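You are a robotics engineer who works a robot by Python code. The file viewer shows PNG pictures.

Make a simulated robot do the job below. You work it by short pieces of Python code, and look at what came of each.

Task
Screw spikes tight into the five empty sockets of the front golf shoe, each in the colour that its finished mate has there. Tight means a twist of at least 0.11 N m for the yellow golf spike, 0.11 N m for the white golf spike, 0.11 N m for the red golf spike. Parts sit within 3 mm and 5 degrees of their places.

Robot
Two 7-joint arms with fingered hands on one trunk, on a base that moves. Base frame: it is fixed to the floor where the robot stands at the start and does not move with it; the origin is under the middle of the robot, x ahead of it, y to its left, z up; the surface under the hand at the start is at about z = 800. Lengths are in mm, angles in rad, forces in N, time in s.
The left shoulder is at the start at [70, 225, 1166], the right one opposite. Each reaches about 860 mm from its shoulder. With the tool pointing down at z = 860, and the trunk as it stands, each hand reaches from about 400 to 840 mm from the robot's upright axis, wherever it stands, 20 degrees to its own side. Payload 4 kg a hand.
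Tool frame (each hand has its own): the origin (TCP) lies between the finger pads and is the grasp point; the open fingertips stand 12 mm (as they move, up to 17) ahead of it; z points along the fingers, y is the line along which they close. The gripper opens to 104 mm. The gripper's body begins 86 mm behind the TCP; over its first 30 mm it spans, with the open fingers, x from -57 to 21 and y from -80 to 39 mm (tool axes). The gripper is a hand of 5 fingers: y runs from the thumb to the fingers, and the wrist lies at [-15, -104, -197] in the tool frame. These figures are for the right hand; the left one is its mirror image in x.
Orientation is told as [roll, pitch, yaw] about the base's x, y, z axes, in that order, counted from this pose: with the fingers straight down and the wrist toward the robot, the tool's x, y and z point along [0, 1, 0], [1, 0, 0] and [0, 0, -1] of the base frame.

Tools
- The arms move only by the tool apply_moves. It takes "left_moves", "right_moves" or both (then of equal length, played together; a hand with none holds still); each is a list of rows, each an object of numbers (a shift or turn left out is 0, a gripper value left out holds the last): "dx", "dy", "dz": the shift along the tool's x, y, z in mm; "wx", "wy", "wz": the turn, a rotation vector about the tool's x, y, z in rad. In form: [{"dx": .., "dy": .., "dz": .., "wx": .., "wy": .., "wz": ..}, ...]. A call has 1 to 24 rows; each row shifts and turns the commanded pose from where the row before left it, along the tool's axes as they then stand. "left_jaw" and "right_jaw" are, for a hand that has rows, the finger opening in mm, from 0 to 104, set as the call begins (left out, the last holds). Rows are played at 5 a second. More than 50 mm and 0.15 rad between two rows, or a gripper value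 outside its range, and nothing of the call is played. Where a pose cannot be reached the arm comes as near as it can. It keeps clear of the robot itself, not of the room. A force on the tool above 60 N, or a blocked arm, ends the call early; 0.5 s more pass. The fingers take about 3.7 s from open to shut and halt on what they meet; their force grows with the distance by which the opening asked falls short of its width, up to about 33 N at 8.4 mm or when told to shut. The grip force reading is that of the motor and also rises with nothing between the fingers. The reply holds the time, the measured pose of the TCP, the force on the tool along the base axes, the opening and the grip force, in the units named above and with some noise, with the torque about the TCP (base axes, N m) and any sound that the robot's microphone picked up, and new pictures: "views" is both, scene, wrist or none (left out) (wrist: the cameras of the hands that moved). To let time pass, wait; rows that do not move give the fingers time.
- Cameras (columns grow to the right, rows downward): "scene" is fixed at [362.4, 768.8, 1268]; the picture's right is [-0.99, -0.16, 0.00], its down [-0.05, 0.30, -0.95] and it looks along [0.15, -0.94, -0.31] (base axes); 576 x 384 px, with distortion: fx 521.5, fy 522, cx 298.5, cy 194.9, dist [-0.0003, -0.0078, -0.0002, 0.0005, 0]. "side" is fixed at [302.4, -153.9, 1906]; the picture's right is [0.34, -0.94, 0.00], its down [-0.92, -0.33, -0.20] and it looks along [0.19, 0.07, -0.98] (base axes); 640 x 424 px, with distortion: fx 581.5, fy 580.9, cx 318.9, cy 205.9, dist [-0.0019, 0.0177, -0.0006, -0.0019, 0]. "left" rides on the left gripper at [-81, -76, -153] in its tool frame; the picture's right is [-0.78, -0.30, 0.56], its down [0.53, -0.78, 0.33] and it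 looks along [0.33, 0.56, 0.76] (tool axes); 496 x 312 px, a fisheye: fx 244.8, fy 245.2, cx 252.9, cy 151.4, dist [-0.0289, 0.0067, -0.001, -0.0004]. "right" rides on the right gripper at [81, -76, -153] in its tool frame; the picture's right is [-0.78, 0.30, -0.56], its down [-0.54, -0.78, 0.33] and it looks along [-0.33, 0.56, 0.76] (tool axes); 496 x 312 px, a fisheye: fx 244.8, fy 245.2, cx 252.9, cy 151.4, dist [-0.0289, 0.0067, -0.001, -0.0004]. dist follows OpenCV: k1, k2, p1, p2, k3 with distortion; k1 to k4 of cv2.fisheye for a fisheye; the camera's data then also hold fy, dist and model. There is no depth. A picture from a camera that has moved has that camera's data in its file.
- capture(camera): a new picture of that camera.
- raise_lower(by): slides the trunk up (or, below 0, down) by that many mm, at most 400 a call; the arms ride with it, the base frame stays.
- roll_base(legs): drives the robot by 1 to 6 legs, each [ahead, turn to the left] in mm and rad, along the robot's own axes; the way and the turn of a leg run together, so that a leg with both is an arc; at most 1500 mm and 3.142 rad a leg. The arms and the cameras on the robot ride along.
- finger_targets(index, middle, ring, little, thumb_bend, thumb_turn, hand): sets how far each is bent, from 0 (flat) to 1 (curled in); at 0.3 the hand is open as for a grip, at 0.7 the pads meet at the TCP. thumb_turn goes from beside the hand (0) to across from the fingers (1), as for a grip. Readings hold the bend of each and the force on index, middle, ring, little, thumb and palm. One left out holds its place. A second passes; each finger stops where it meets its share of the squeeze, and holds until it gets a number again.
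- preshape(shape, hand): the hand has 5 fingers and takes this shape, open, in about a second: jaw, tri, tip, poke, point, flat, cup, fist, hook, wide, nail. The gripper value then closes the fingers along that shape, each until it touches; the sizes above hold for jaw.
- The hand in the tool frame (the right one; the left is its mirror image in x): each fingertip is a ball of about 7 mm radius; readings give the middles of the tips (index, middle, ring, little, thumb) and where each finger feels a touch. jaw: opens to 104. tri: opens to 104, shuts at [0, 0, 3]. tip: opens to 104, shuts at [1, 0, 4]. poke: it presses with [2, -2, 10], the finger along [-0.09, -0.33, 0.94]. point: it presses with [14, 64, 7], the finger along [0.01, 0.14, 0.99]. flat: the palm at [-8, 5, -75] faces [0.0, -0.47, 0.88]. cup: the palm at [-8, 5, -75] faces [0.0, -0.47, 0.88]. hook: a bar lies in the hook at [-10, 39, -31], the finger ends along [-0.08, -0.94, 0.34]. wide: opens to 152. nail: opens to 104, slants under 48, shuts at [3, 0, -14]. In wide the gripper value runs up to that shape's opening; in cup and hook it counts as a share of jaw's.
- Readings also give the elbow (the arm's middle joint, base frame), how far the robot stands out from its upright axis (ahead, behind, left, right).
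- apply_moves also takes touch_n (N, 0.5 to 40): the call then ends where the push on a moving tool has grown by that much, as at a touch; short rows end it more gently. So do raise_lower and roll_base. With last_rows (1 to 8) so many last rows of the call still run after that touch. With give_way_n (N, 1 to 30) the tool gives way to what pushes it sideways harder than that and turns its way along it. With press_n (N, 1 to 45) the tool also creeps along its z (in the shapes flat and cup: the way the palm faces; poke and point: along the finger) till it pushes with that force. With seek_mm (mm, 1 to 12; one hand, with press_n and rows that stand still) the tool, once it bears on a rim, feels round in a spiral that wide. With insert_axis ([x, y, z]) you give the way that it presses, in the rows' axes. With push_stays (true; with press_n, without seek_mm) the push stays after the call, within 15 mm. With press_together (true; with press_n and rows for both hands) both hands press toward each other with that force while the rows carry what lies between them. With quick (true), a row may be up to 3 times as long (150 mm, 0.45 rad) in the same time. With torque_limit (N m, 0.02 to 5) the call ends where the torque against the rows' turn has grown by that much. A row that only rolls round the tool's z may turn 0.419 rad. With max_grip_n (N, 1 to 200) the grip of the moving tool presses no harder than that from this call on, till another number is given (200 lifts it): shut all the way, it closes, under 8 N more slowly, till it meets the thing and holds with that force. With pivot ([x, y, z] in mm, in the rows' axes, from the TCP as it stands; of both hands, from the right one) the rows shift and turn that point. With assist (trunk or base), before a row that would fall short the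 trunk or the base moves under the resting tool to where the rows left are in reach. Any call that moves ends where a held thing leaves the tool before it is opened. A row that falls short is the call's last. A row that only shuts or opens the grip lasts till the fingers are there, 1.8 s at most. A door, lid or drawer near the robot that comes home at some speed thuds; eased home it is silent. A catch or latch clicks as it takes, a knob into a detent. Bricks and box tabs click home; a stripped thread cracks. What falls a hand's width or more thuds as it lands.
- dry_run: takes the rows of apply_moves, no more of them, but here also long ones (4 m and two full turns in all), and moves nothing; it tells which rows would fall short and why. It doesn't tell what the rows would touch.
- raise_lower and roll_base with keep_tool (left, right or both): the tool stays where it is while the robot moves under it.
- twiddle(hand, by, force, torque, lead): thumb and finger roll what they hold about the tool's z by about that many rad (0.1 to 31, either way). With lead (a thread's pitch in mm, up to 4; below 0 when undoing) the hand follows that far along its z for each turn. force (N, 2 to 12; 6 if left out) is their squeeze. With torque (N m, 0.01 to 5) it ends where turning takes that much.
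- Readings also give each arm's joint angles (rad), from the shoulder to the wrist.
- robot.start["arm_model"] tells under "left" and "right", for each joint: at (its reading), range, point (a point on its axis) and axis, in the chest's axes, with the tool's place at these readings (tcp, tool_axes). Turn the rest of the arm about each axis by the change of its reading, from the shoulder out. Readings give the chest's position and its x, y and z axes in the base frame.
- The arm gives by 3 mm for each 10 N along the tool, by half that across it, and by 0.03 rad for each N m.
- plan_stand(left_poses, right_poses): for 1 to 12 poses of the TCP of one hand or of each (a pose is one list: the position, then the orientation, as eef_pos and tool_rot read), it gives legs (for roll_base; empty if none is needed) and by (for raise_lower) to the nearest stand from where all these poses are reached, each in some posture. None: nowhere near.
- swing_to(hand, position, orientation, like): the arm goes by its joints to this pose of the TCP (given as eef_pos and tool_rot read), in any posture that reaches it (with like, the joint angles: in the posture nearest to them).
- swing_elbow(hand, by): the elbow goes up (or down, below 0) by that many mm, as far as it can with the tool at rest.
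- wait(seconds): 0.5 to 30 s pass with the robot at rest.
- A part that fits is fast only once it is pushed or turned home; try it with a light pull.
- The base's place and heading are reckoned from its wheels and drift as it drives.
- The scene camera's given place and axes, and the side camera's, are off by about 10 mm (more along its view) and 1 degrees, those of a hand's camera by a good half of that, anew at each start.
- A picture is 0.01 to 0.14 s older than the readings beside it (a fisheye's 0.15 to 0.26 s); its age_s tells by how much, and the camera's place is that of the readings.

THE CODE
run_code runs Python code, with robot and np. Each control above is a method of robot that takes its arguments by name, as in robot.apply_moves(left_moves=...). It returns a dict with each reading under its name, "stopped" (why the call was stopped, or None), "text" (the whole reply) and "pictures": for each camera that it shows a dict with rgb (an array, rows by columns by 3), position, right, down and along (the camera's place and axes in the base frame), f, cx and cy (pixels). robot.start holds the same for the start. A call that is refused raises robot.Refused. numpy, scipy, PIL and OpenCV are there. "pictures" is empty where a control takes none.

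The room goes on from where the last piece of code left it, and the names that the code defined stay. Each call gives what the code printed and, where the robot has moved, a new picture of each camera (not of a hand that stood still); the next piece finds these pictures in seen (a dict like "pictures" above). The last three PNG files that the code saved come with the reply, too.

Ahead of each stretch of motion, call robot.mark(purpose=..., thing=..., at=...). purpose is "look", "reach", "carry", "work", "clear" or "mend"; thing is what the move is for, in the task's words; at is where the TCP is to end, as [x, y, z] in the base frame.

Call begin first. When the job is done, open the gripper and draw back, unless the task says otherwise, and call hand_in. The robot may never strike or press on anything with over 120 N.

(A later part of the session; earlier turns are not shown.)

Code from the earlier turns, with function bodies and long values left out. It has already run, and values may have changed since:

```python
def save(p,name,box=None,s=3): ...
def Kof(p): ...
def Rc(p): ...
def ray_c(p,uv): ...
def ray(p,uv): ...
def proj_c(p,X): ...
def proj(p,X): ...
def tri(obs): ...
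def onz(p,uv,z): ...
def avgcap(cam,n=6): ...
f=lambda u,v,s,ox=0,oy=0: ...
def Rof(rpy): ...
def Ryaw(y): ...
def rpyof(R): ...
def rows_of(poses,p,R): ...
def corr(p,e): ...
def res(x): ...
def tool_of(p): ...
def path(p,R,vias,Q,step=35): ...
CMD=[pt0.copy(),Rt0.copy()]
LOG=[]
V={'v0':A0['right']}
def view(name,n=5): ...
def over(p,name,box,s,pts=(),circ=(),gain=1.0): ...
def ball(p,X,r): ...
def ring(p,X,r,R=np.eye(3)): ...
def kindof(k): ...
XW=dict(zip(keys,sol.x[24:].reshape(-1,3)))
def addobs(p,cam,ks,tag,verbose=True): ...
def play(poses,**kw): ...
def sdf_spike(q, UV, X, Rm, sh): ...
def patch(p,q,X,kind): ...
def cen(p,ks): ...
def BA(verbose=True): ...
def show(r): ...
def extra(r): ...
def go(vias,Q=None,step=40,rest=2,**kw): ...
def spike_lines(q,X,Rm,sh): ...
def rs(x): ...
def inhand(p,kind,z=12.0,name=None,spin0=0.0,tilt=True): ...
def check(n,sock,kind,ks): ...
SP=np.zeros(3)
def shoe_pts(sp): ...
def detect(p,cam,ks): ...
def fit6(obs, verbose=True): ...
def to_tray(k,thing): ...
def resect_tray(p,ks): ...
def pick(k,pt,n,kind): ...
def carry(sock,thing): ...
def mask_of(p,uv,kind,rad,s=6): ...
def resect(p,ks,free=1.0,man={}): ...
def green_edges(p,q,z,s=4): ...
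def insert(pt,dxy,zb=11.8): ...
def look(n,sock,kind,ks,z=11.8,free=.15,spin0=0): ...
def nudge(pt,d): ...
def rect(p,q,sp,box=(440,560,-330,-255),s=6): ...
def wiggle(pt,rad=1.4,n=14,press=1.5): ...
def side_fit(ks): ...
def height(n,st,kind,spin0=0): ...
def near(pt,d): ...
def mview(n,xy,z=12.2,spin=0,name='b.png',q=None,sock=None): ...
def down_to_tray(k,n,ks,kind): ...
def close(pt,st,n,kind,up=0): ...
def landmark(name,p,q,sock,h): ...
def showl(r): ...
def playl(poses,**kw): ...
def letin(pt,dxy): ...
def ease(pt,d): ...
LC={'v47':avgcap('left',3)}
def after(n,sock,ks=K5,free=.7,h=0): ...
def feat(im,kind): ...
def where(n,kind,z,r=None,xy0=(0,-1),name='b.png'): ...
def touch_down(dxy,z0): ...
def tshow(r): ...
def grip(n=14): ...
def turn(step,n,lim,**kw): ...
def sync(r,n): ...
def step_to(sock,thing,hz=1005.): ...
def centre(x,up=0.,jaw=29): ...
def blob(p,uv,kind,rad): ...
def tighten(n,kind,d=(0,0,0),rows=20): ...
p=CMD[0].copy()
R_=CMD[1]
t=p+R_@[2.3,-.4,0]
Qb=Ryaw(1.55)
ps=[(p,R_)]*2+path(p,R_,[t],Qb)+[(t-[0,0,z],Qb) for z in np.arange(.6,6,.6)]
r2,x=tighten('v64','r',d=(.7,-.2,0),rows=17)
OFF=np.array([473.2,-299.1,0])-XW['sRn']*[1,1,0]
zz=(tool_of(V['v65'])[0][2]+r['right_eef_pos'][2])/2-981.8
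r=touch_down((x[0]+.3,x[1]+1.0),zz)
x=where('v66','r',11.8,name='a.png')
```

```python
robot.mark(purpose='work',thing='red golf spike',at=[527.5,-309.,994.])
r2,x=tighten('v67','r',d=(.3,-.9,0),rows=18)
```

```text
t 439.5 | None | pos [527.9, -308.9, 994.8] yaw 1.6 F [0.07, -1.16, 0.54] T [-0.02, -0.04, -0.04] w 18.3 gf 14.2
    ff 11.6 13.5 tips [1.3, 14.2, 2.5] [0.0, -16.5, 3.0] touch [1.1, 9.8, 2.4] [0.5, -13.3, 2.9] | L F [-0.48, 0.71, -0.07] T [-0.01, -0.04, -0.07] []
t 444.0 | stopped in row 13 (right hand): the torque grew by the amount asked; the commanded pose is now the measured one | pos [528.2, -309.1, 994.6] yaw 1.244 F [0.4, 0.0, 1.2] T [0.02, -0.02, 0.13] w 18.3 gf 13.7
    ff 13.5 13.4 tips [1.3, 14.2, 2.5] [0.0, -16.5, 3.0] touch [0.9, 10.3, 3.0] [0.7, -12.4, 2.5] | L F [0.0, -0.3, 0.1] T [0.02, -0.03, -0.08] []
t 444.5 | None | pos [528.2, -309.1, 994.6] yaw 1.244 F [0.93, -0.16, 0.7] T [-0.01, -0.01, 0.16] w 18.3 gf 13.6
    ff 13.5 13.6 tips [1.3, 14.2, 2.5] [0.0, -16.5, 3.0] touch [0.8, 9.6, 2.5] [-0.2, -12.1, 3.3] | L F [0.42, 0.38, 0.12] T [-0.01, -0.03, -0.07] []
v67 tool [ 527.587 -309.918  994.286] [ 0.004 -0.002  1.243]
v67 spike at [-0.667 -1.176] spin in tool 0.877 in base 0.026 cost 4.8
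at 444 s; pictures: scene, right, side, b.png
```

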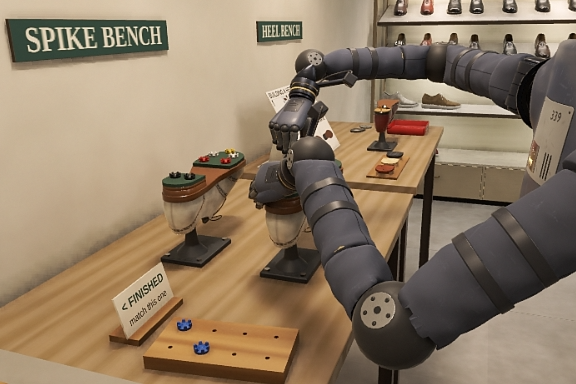

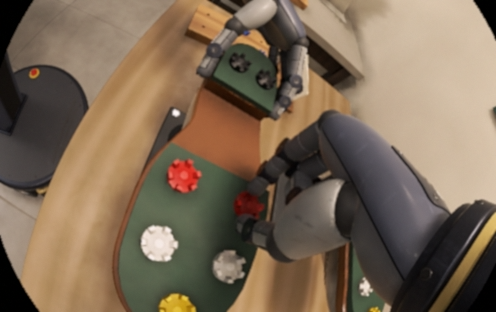

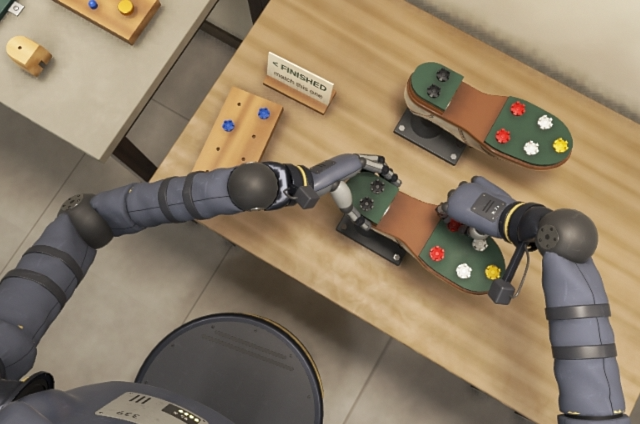

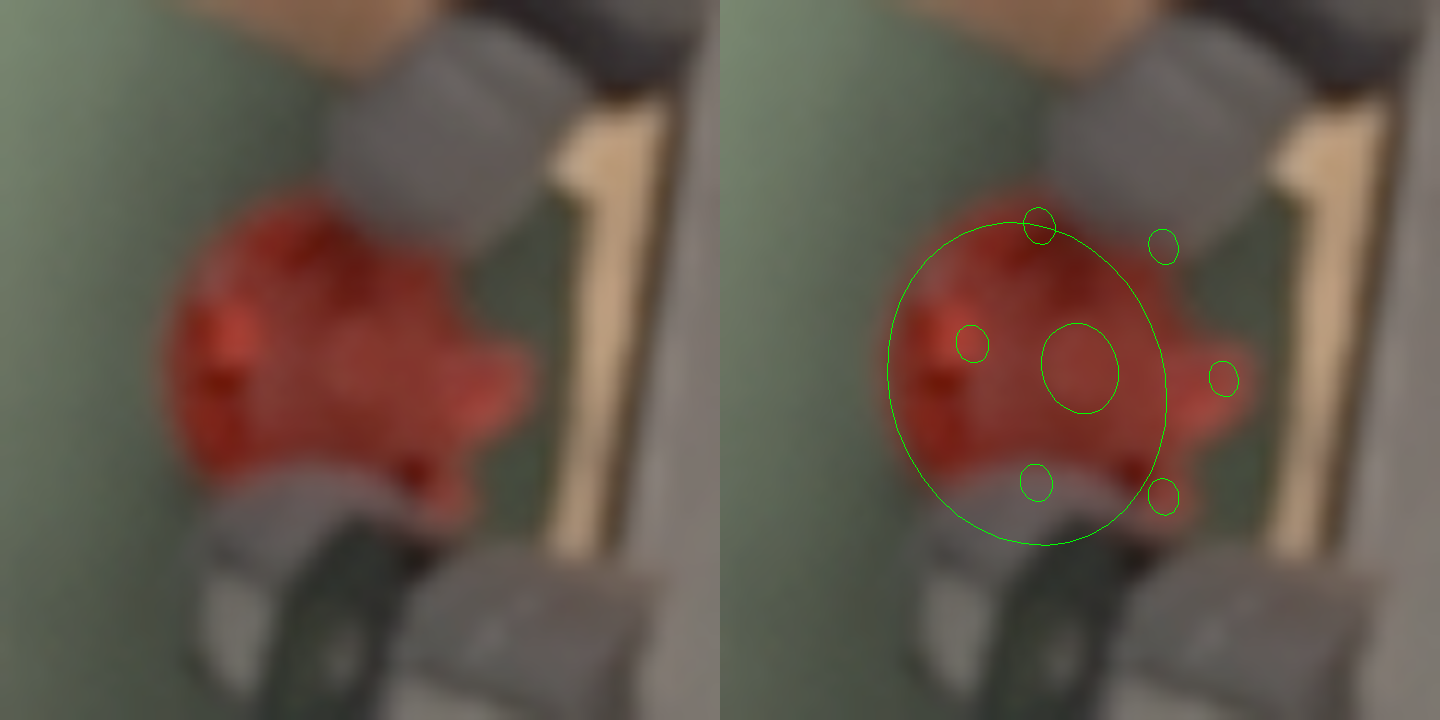

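```python
c=robot.capture(camera='right');print([k for k in c.keys()])
if 'right_wrist_torque' in c:
    T=[robot.capture(camera='right')['right_wrist_torque'] for i in range(10)]
else:
    T=[]
    for i in range(3):
        r2=robot.wait(seconds=.5);LOG.append(r2);T.append(r2['right_wrist_torque'])
print(np.array(T),np.mean(T,0))
```

```text
['stopped', 'text', 'taken', 'pictures']
[[-0.02  0.    0.19]
 [ 0.01  0.01  0.17]
 [ 0.   -0.02  0.15]] [-0.003 -0.003  0.17 ]
at 446 s; pictures: scene, side
```

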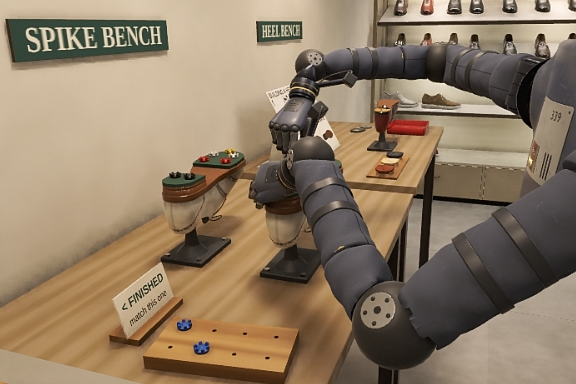

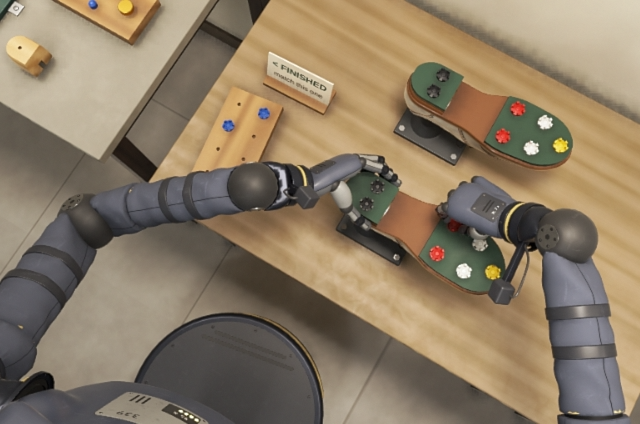

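```python
sync(r2,'v67'); r=step_to('sWf','white golf spike'); view('v68',3)
zz=tool_of(V['v68'])[0][2]-981.8;print(zz)
x=where('v68','v',zz-1.5)
```

```text
t 449.4 stop None | pos [510.9, -356.7, 1004.8] rot [-0.001, -0.009, 1.603] F [0.2, -0.3, 0.2] T [-0.02, -0.03, 0.02] w 32.3 gf 0.1
   ff [0.1, 0.0, 0.1, 0.0, 0.0, 0.0] tips [0.0, 22.8, 4.5] [0.3, -23.2, 2.6] elb [223.7, -513.8, 1186.9] chest [0.1, -0.2, 1161.8]
   >> ["right joints allow a turn about the tool's z of: [0.873, -5.061]"] {'left_mean force': [-0.17, 0.07, 0.22], 'left_touch': [[-9.5, 39.8, 4.5], [12.4, 39.4, 5.6], None, None, [-1.2, -35.7, 5.4]], 'right_mean force': [-0.14, 0.02, 0.17]}
v68 tool [ 511.794 -357.372 1003.089] [-0.001 -0.009  1.602]
21.289210008433542
v68 spike at [ 0.56  -1.272] spin in tool 0.957 in base 0.464 cost 8.5
at 449 s; pictures: scene, right, side, b.png
```

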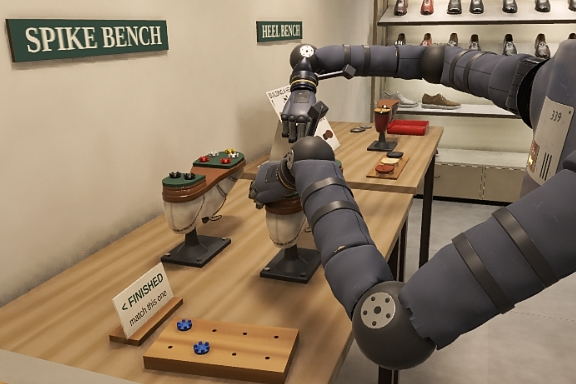

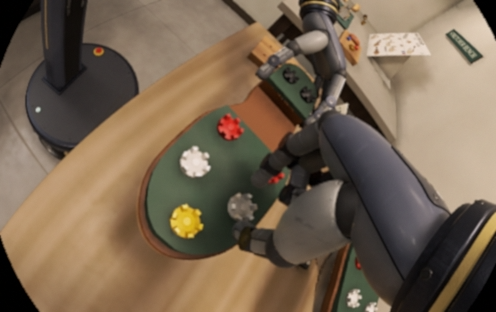

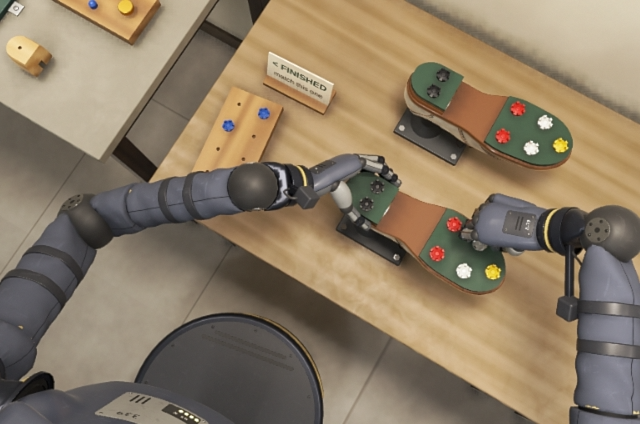

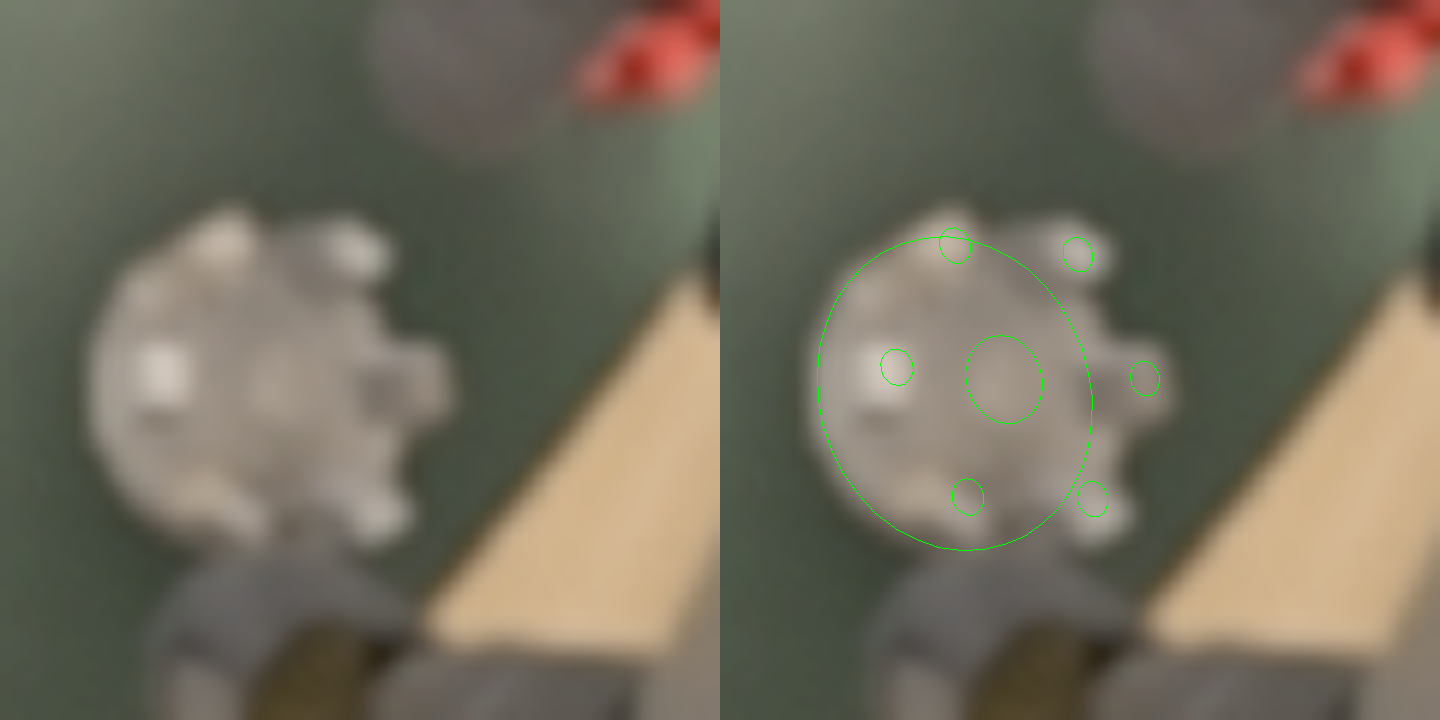

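```python
r=touch_down((x[0]+.3,x[1]+1.0),zz+.5);tshow(r);view('v69',3);x=where('v69','v',10.3)
```

```text
t 452.0 stop stopped in row 10 (right hand): the force on the tool changed by as much as was asked; the commanded pose now lies on the row's line, as far along as the tool got | pos [511.2, -358.5, 992.9] rot [0.0, -0.007, 1.603] F [-0.3, -0.3, -0.4] T [0.01, -0.03, 0.02] w 27.7 gf 9.4
   ff [4.7, 0.0, 0.0, 0.0, 5.0, 0.0] tips [0.7, 15.9, 3.0] [0.0, -17.8, 1.4] elb [224.4, -518.0, 1185.8] chest [-0.0, -0.3, 1161.8]
   >> ["right joints allow a turn about the tool's z of: [0.873, -5.061]", "stopped in row 10 (right hand): the force on the tool changed by as much as was asked; the commanded pose now lies on the row's line, as far along as the tool got"] {'left_touch': [[-8.5, 40.7, 5.1], [12.6, 39.3, 5.8], None, None, [-1.1, -36.7, 4.4]], 'right_touch': [[-0.1, 11.1, 2.5], None, None, None, [0.9, -10.8, 1.6]]}
t 452.0 | stopped in row 10 (right hand): the force on the tool changed by as much as was asked; the commanded pose now lies on the row's line, as far along as the tool got | pos [511.2, -358.5, 992.9] yaw 1.603 F [-0.3, -0.3, -0.4] T [0.01, -0.03, 0.02] w 27.7 gf 9.4
    ff 4.7 5.0 tips [0.7, 15.9, 3.0] [0.0, -17.8, 1.4] touch [-0.1, 11.1, 2.5] [0.9, -10.8, 1.6] | L F [0.3, 1.6, -0.4] T [0.02, -0.07, -0.05] []
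v69 tool [ 511.927 -358.472  992.908] [-0.002 -0.009  1.604]
v69 spike at [-0.624 -0.417] spin in tool 1.013 in base 0.522 cost 7.6
at 452 s; pictures: scene, right, side, b.png
```

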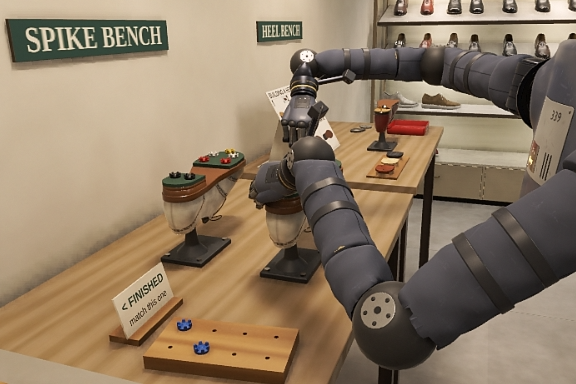

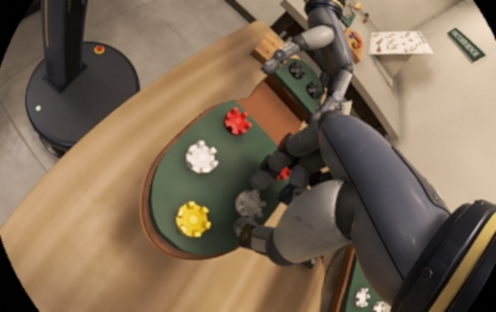

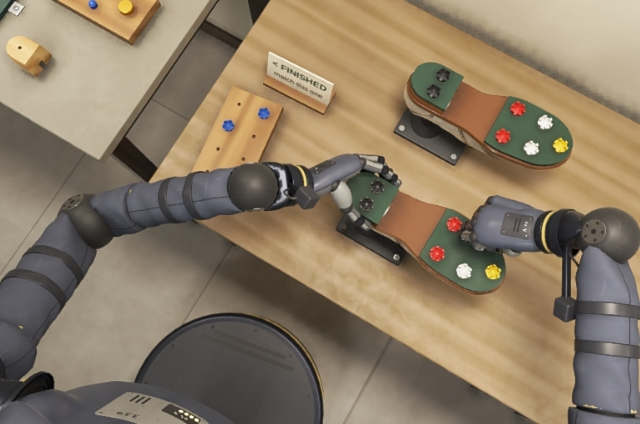

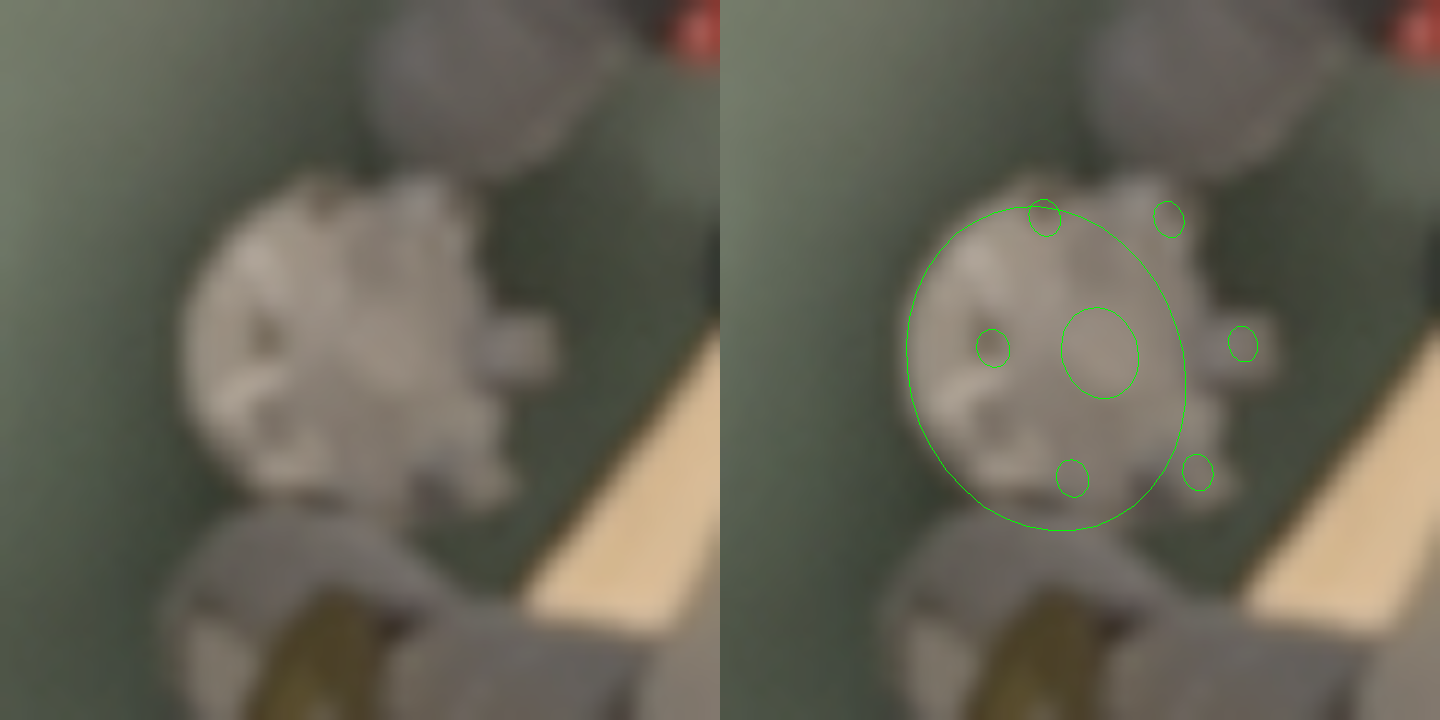

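```python
for r_ in LOG[-30:]:
    try: print(r_['clock'],r_['right_eef_pos'],r_['right_gripper_width'],r_['right_gripper_force'],r_['right_fingertips'][0],r_['right_fingertips'][4],r_['right_finger forces'][0],r_['right_finger forces'][4],(r_.get('right_touch') or [None]*5)[4],(r_['stopped'] or '')[:60])
    except Exception as e: print(e)
for k in list(V)[-16:]:
    try: print(k,tool_of(V[k])[0])
    except Exception as e: print(k,e)
print(r['text'])
```

```text
340.8 [474.5, -389.7, 994.2] 17.5 14.8 [-0.2, 14.1, 3.9] [-0.1, -18.4, 3.0] 13.4 12.6 [0.5, -13.0, 2.5] 
344.4 [474.4, -389.9, 994.2] 16.1 14.2 [1.1, 14.3, 3.6] [-1.9, -16.3, 2.7] 14.8 13.5 [-1.1, -11.6, 2.8] stopped in row 11 (right hand): the torque grew by the amoun
348.2 [460.2, -344.8, 1004.4] 31.9 0.0 [0.0, 22.9, 3.6] [-0.7, -23.3, 3.1] 0.1 0.0 None 
350.9 [460.8, -345.6, 993.4] 31.1 0.0 [0.2, 21.4, 4.4] [-0.7, -23.3, 3.1] 1.2 0.1 None stopped in row 11 (right hand): the force on the tool change
375.7 [460.9, -345.2, 993.5] 28.4 0.1 [3.6, 18.1, 4.1] [-2.0, -21.7, 3.5] 0.4 0.1 None it turns too hard, or the strokes slip, at about 0.17 N m
377.0 [464.9, -346.4, 993.5] 30.8 0.1 [1.0, 22.0, 4.0] [0.2, -23.8, 3.6] 0.7 0.0 None 
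379.5 [464.7, -346.5, 993.4] 17.2 13.7 [2.0, 13.6, 3.3] [1.2, -18.1, 3.6] 14.1 13.0 [1.2, -13.1, 2.9] 
382.9 [465.2, -346.7, 993.8] 15.2 14.4 [3.0, 12.7, 3.9] [-1.4, -18.3, 2.4] 14.8 14.8 [0.5, -12.9, 3.7] stopped in row 12 (right hand): the torque grew by the amoun
383.4 [465.3, -346.6, 993.7] 15.3 14.4 [2.0, 13.5, 4.4] [0.6, -18.5, 3.1] 15.1 14.7 [-0.5, -13.3, 3.4] 
386.8 [471.7, -300.1, 1007.1] 28.3 0.0 [-0.7, 22.7, 4.5] [-0.3, -23.2, 2.8] 0.0 0.1 None 
389.7 [472.6, -298.7, 994.9] 28.6 0.0 [-0.7, 22.7, 4.5] [-0.3, -23.2, 2.8] 0.1 0.6 [3.7, -26.2, 11.4] stopped in row 12 (right hand): the force on the tool change
390.6 [474.7, -298.1, 995.3] 28.0 0.0 [-0.7, 22.7, 4.5] [0.6, -22.8, 3.6] 0.0 0.0 None 
415.1 [474.8, -298.5, 995.3] 26.2 0.0 [0.1, 20.4, 4.2] [1.0, -22.1, 3.2] 0.0 0.1 None it turns too hard, or the strokes slip, at about 0.13 N m
416.9 [474.4, -297.8, 995.2] 16.3 13.4 [0.9, 13.7, 4.0] [0.3, -16.7, 2.3] 13.5 13.4 [-0.5, -11.9, 4.0] 
421.5 [475.4, -297.4, 996.4] 15.8 4.6 [0.9, 13.3, 4.4] [0.3, -16.7, 2.3] 10.8 11.8 [2.2, -13.3, 4.8] stopped in row 13 (right hand): the torque grew by the amoun
422.0 [475.2, -297.3, 996.2] 17.4 5.4 [-0.3, 14.9, 4.1] [0.4, -17.5, 3.3] 4.9 5.8 [1.3, -13.1, 4.9] 
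425.6 [474.3, -297.1, 993.8] 28.7 0.0 [0.2, 20.4, 4.1] [0.0, -22.1, 3.6] 0.0 0.7 [3.5, -26.4, 12.2] stopped in row 12 (right hand): the force on the tool change
427.7 [472.1, -298.5, 995.2] 15.2 13.9 [-0.1, 13.6, 4.1] [-1.1, -16.3, 3.9] 14.4 15.8 [0.5, -11.6, 4.1] 
430.7 [472.1, -298.0, 995.1] 15.1 14.1 [-0.1, 13.6, 4.1] [-2.4, -17.5, 3.0] 17.1 17.5 [-0.4, -13.3, 3.9] stopped in row 9 (right hand): the torque grew by the amount
431.2 [472.3, -298.2, 995.1] 15.2 13.7 [-0.1, 13.6, 4.1] [-2.4, -17.5, 3.0] 16.3 17.8 [-0.6, -12.8, 3.8] 
434.9 [529.0, -309.6, 1005.4] 29.9 0.0 [0.6, 22.3, 3.7] [-0.3, -22.6, 2.5] 0.0 0.0 None 
437.3 [527.8, -309.3, 994.4] 29.9 0.0 [0.6, 22.3, 3.7] [-0.3, -22.6, 2.5] 0.0 0.9 [3.7, -25.4, 11.9] stopped in row 10 (right hand): the force on the tool change
439.5 [527.9, -308.9, 994.8] 18.3 14.2 [1.3, 14.2, 2.5] [0.0, -16.5, 3.0] 11.6 13.5 [0.5, -13.3, 2.9] 
444.0 [528.2, -309.1, 994.6] 18.3 13.7 [1.3, 14.2, 2.5] [0.0, -16.5, 3.0] 13.5 13.4 [0.7, -12.4, 2.5] stopped in row 13 (right hand): the torque grew by the amoun
444.5 [528.2, -309.1, 994.6] 18.3 13.6 [1.3, 14.2, 2.5] [0.0, -16.5, 3.0] 13.5 13.6 [-0.2, -12.1, 3.3] 
445.0 [528.1, -309.1, 994.6] 18.3 13.9 [1.3, 14.2, 2.5] [0.0, -16.5, 3.0] 13.5 13.6 [-0.6, -12.0, 3.1] 
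445.5 [528.1, -309.1, 994.6] 18.3 14.2 [1.3, 14.2, 2.5] [0.0, -16.5, 3.0] 13.5 13.6 [-0.7, -11.9, 3.2] 
446.0 [528.1, -309.1, 994.6] 18.3 14.0 [1.3, 14.2, 2.5] [0.0, -16.5, 3.0] 13.5 13.6 [0.5, -12.1, 3.2] 
449.4 [510.9, -356.7, 1004.8] 32.3 0.1 [0.0, 22.8, 4.5] [0.3, -23.2, 2.6] 0.1 0.0 None 
452.0 [511.2, -358.5, 992.9] 27.7 9.4 [0.7, 15.9, 3.0] [0.0, -17.8, 1.4] 4.7 5.0 [0.9, -10.8, 1.6] stopped in row 10 (right hand): the force on the tool change
v54 [ 460.29  -346.601  992.843]
v55 [ 460.475 -346.231  992.969]
v56 [ 463.803 -346.917  992.936]
v57 [ 464.724 -347.167  993.715]
v58 [ 473.22  -301.249 1005.707]
v59 [ 471.962 -298.205  992.94 ]
v60 [ 474.103 -298.853  994.7  ]
v61 [ 474.233 -299.265  994.809]
v62 [ 476.758 -298.12   996.356]
v63 [ 472.919 -297.474  993.852]
v64 [ 471.658 -297.294  992.701]
v65 [ 528.276 -310.532 1003.38 ]
v66 [ 527.505 -308.38   993.673]
v67 [ 527.587 -309.918  994.286]
v68 [ 511.794 -357.372 1003.089]
v69 [ 511.927 -358.472  992.908]
clock: 452.0
left_eef_pos: [522.7, -184.1, 969.5]
left_tool_rot: [-0.898, -0.004, -0.228]
left_force: [0.3, 1.6, -0.4]
left_wrist_torque: [0.02, -0.07, -0.05]
left_gripper_width: 71.2
left_gripper_force: 10.9
left_shape: fingers
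left_bend: [0.4, 0.41, 0.38, 0.39, 0.38, 0.99]
left_finger forces: [6.2, 4.8, 0.1, 0.1, 11.3, 0.1]
left_fingertips: [[-9.2, 45.1, 5.2], [13.4, 45.1, 6.1], [28.0, 49.9, -0.5], [41.7, 49.1, -14.8], [-0.9, -40.7, 5.1]]
left_touch: [[-8.5, 40.7, 5.1], [12.6, 39.3, 5.8], -, -, [-1.1, -36.7, 4.4]]
left_joint angles: [0.885, 0.148, -0.983, 1.686, 0.728, -0.963, 1.271]
left_elbow: [331.9, 258.5, 962.5]
right_eef_pos: [511.2, -358.5, 992.9]
right_tool_rot: [0.0, -0.007, 1.603]
right_force: [-0.3, -0.3, -0.4]
right_wrist_torque: [0.01, -0.03, 0.02]
right_gripper_width: 27.7
right_gripper_force: 9.4
right_shape: tip
right_bend: [0.64, 0.95, 0.97, 0.98, 0.6, 1.0]
right_finger forces: [4.7, 0.0, 0.0, 0.0, 5.0, 0.0]
right_fingertips: [[0.7, 15.9, 3.0], [-9.3, -4.0, -51.0], [-24.4, -7.1, -58.5], [-35.7, -8.4, -65.1], [0.0, -17.8, 1.4]]
right_touch: [[-0.1, 11.1, 2.5], -, -, -, [0.9, -10.8, 1.6]]
right_joint angles: [1.742, 1.141, -1.724, 1.384, -0.86, 1.457, 1.744]
right_elbow: [224.4, -518.0, 1185.8]
right joints allow a turn about the tool's z of: [0.873, -5.061]
trunk travel left (down, up): [-656.0, 284.0]
robot x, y, heading: [-1.1, -1.7, -0.001]
stands out: [601.0, 270.0, 324.0, 581.0]
chest position: [-0.0, -0.3, 1161.8]
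chest axes: [[1.0, 0.0, -0.0001], [0.0, 1.0, 0.0002], [0.0001, -0.0002, 1.0]]
stopped in row 10 (right hand): the force on the tool changed by as much as was asked; the commanded pose now lies on the row's line, as far along as the tool got
at 452 s; pictures: none, as the robot has not moved
```

```python
robot.mark(purpose='work',thing='white golf spike',at=[511.5,-358.5,993.])
r=robot.twiddle(hand='right',by=8.3,force=5);LOG.append(r);tshow(r);view('v70',3);x=where('v70','v',11.3)
```

```text
t 474.4 | it turns too hard, or the strokes slip, at about 0.11 N m | pos [510.9, -358.7, 993.2] yaw 1.601 F [-0.2, 0.3, -0.9] T [0.02, 0.0, 0.0] w 35.2 gf 0.0
    ff 0.0 0.1 tips [2.6, 21.2, 4.0] [-2.0, -21.7, 2.6] touch None None | L F [-0.9, -0.6, -0.7] T [0.01, 0.0, -0.15] ['fingers rolled: 7.941', 'strokes: 11', 'stopped: it turns too hard, or the strokes slip, at about 0.11 N m']
v70 tool [ 511.767 -358.615  993.21 ] [-0.002 -0.009  1.603]
v70 spike at [ 1.48  -0.323] spin in tool 0.736 in base 0.244 cost 16.5
at 474 s; pictures: scene, right, side, b.png
```

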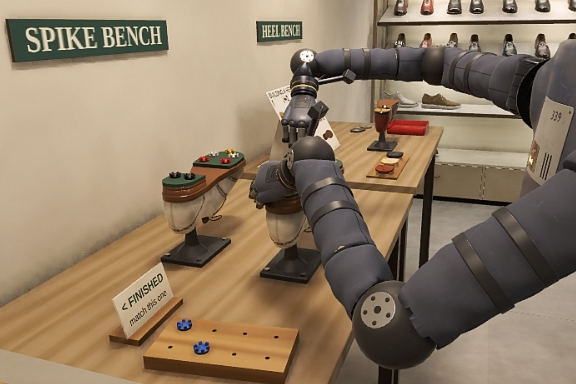

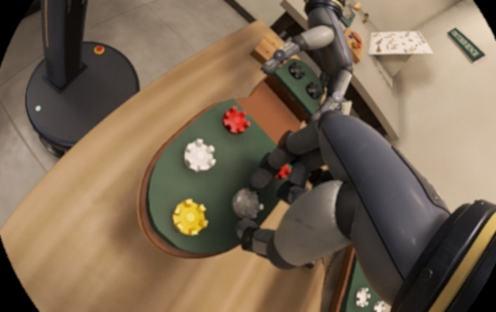

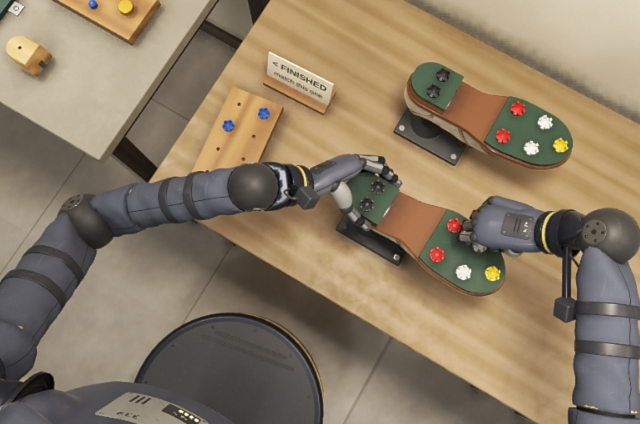

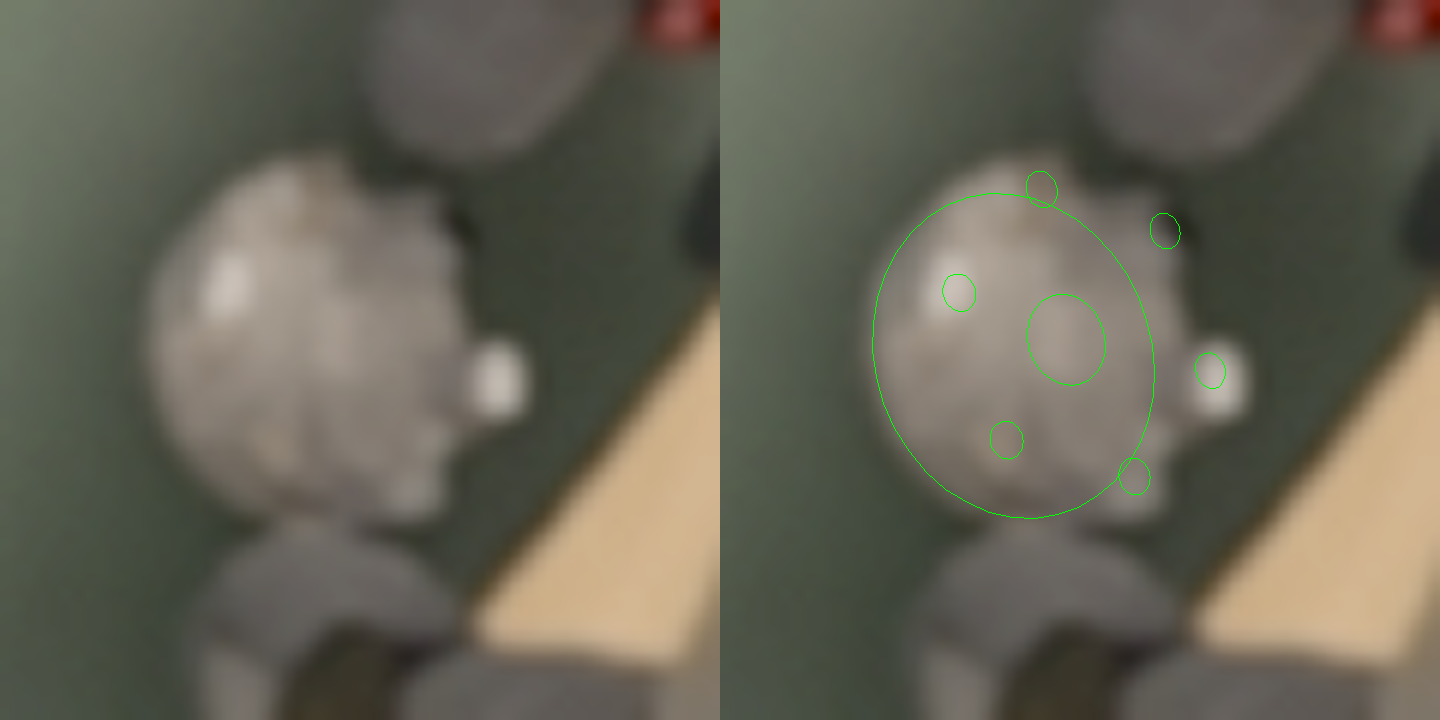

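```python
robot.mark(purpose='work',thing='white golf spike',at=[509.5,-358.3,993.2])
r2,x=tighten('v71','v',d=(1.6,.4,0),rows=18)
```

```text
t 476.4 | None | pos [510.5, -358.8, 993.5] yaw 1.601 F [1.03, -0.13, 0.65] T [0.02, 0.02, -0.06] w 18.2 gf 14.1
    ff 13.1 13.8 tips [0.4, 13.6, 3.8] [-0.3, -16.9, 2.9] touch [2.0, 10.0, 4.3] [0.1, -12.6, 2.9] | L F [-1.5, -0.78, 0.03] T [-0.01, 0.0, -0.15] []
t 479.9 | stopped in row 10 (right hand): the torque grew by the amount asked; the commanded pose is now the measured one | pos [510.6, -359.0, 993.5] yaw 1.334 F [0.0, 0.1, 0.3] T [0.0, 0.0, 0.16] w 16.8 gf 13.7
    ff 15.0 13.9 tips [1.2, 14.9, 3.6] [-2.3, -16.6, 3.1] touch [-0.3, 11.1, 3.8] [-1.7, -11.5, 3.1] | L F [-1.1, -0.9, -0.9] T [-0.01, -0.04, -0.14] []
t 480.4 | None | pos [510.7, -359.0, 993.5] yaw 1.334 F [0.62, 0.3, 0.27] T [0.01, 0.0, 0.17] w 17.0 gf 13.8
    ff 14.9 14.3 tips [1.2, 14.9, 3.6] [-2.3, -16.6, 3.1] touch [0.1, 10.5, 4.5] [-0.6, -11.8, 2.9] | L F [-0.73, -1.16, -0.3] T [0.0, -0.02, -0.15] []
v71 tool [ 509.688 -358.363  992.068] [ 0.003 -0.005  1.334]
v71 spike at [-2.693 -0.725] spin in tool 1.022 in base 0.262 cost 13.8
at 480 s; pictures: scene, right, side, b.png
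```

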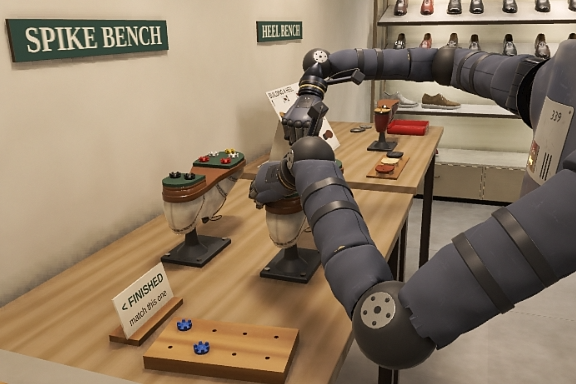

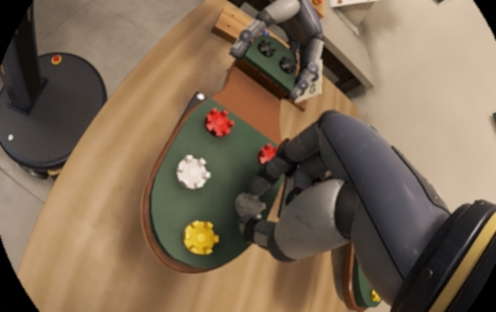

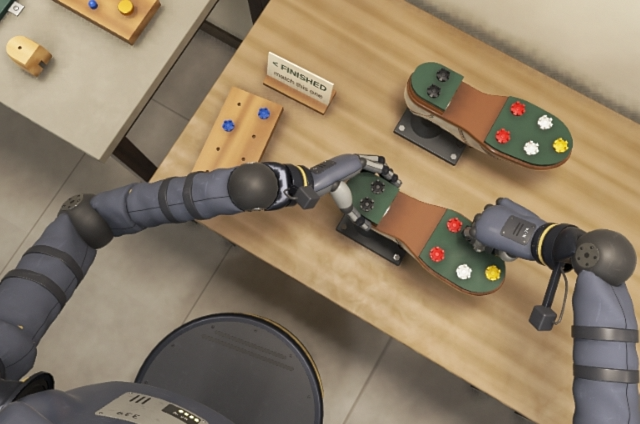

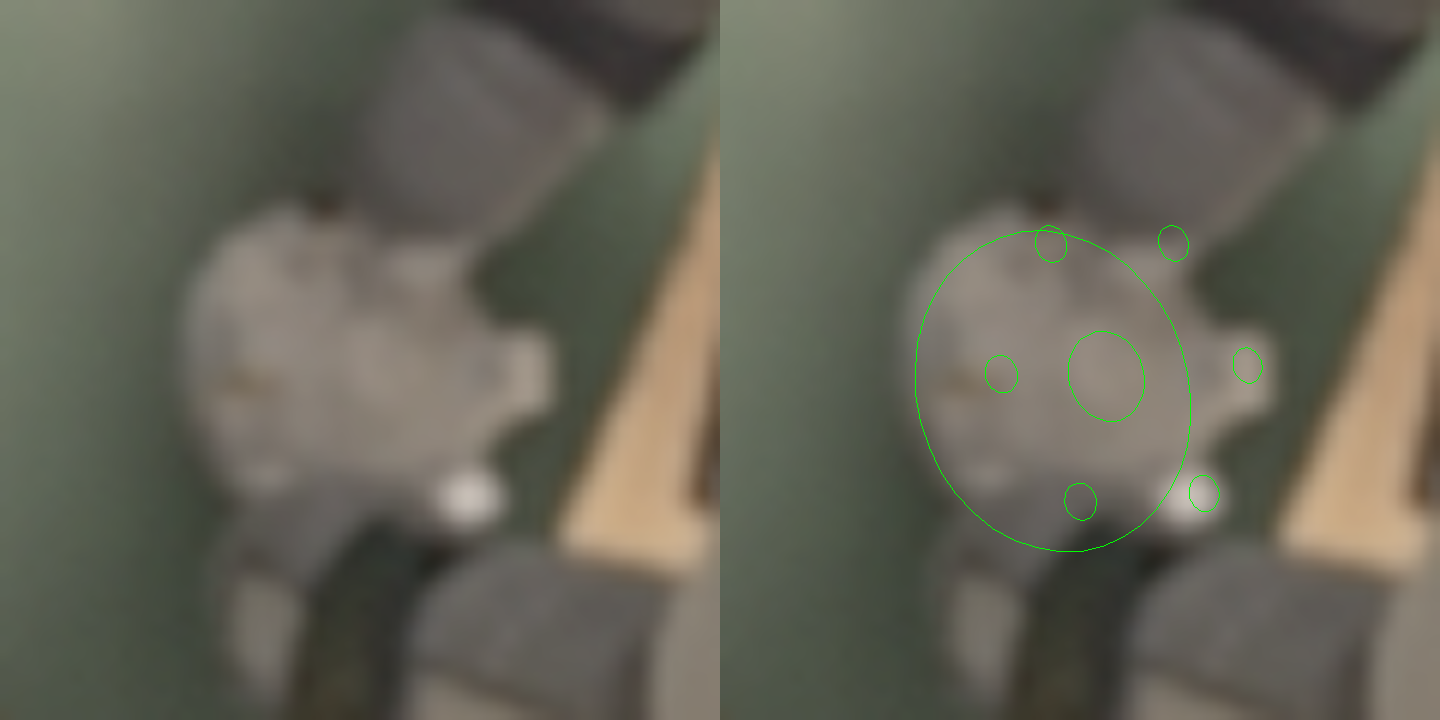

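```python
sync(r2,'v71')
p=CMD[0].copy();R_=CMD[1]
tgt=np.array([495.,-400.,1090.])
robot.mark(purpose='clear',thing='white golf spike',at=[float(v) for v in tgt])
ps=[(p,R_),(p,R_),(p+[0,0,1],R_),(p+[0,0,6],R_),(p+[0,0,14],R_)]
ps+=path(ps[-1][0],R_,[p+[-2,-6,45],tgt],R_,step=22)
print(robot.dry_run(right_moves=rows_of(ps,*CMD))['text'])
r=play(ps+[ps[-1]],right_jaw=36)
view('v72',6)
V['L72']=avgcap('left',8);V['S72']=avgcap('scene',8)
from PIL import Image
Image.fromarray(np.clip(V['L72']['rgb'],0,255).astype(np.uint8)).resize((1488,936),Image.BICUBIC).save('a.png')
Image.fromarray(np.clip(V['v72']['rgb'],0,255).astype(np.uint8)).resize((1488,936),Image.BICUBIC).save('b.png')
```

```text
every row is in reach
right fingertips at the last pose, as now bent (base frame): [[497.0, -385.0, 1087.0], [503.0, -405.0, 1150.0], [518.0, -410.0, 1157.0], [529.0, -415.0, 1161.0], [492.0, -417.0, 1088.0]]
t 483.9 stop None | pos [495.4, -400.2, 1091.3] rot [0.004, -0.005, 1.329] F [0.9, 0.6, -0.2] T [-0.02, 0.03, 0.0] w 36.6 gf 0.1
   ff [0.1, 0.0, 0.0, 0.0, 0.0, 0.1] tips [-0.2, 24.8, 4.4] [1.0, -26.0, 2.7] elb [184.6, -530.0, 1200.0] chest [-0.0, -0.4, 1161.8]
   >> ["right joints allow a turn about the tool's z of: [0.698, -1.222]"] {'left_touch': [[-9.2, 39.2, 5.4], [12.2, 40.0, 5.5], None, None, [-0.8, -36.0, 5.2]]}
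v72 tool [ 495.748 -400.784 1090.541] [ 0.003 -0.006  1.328]
at 484 s; pictures: scene, right, side, a.png, b.png
```

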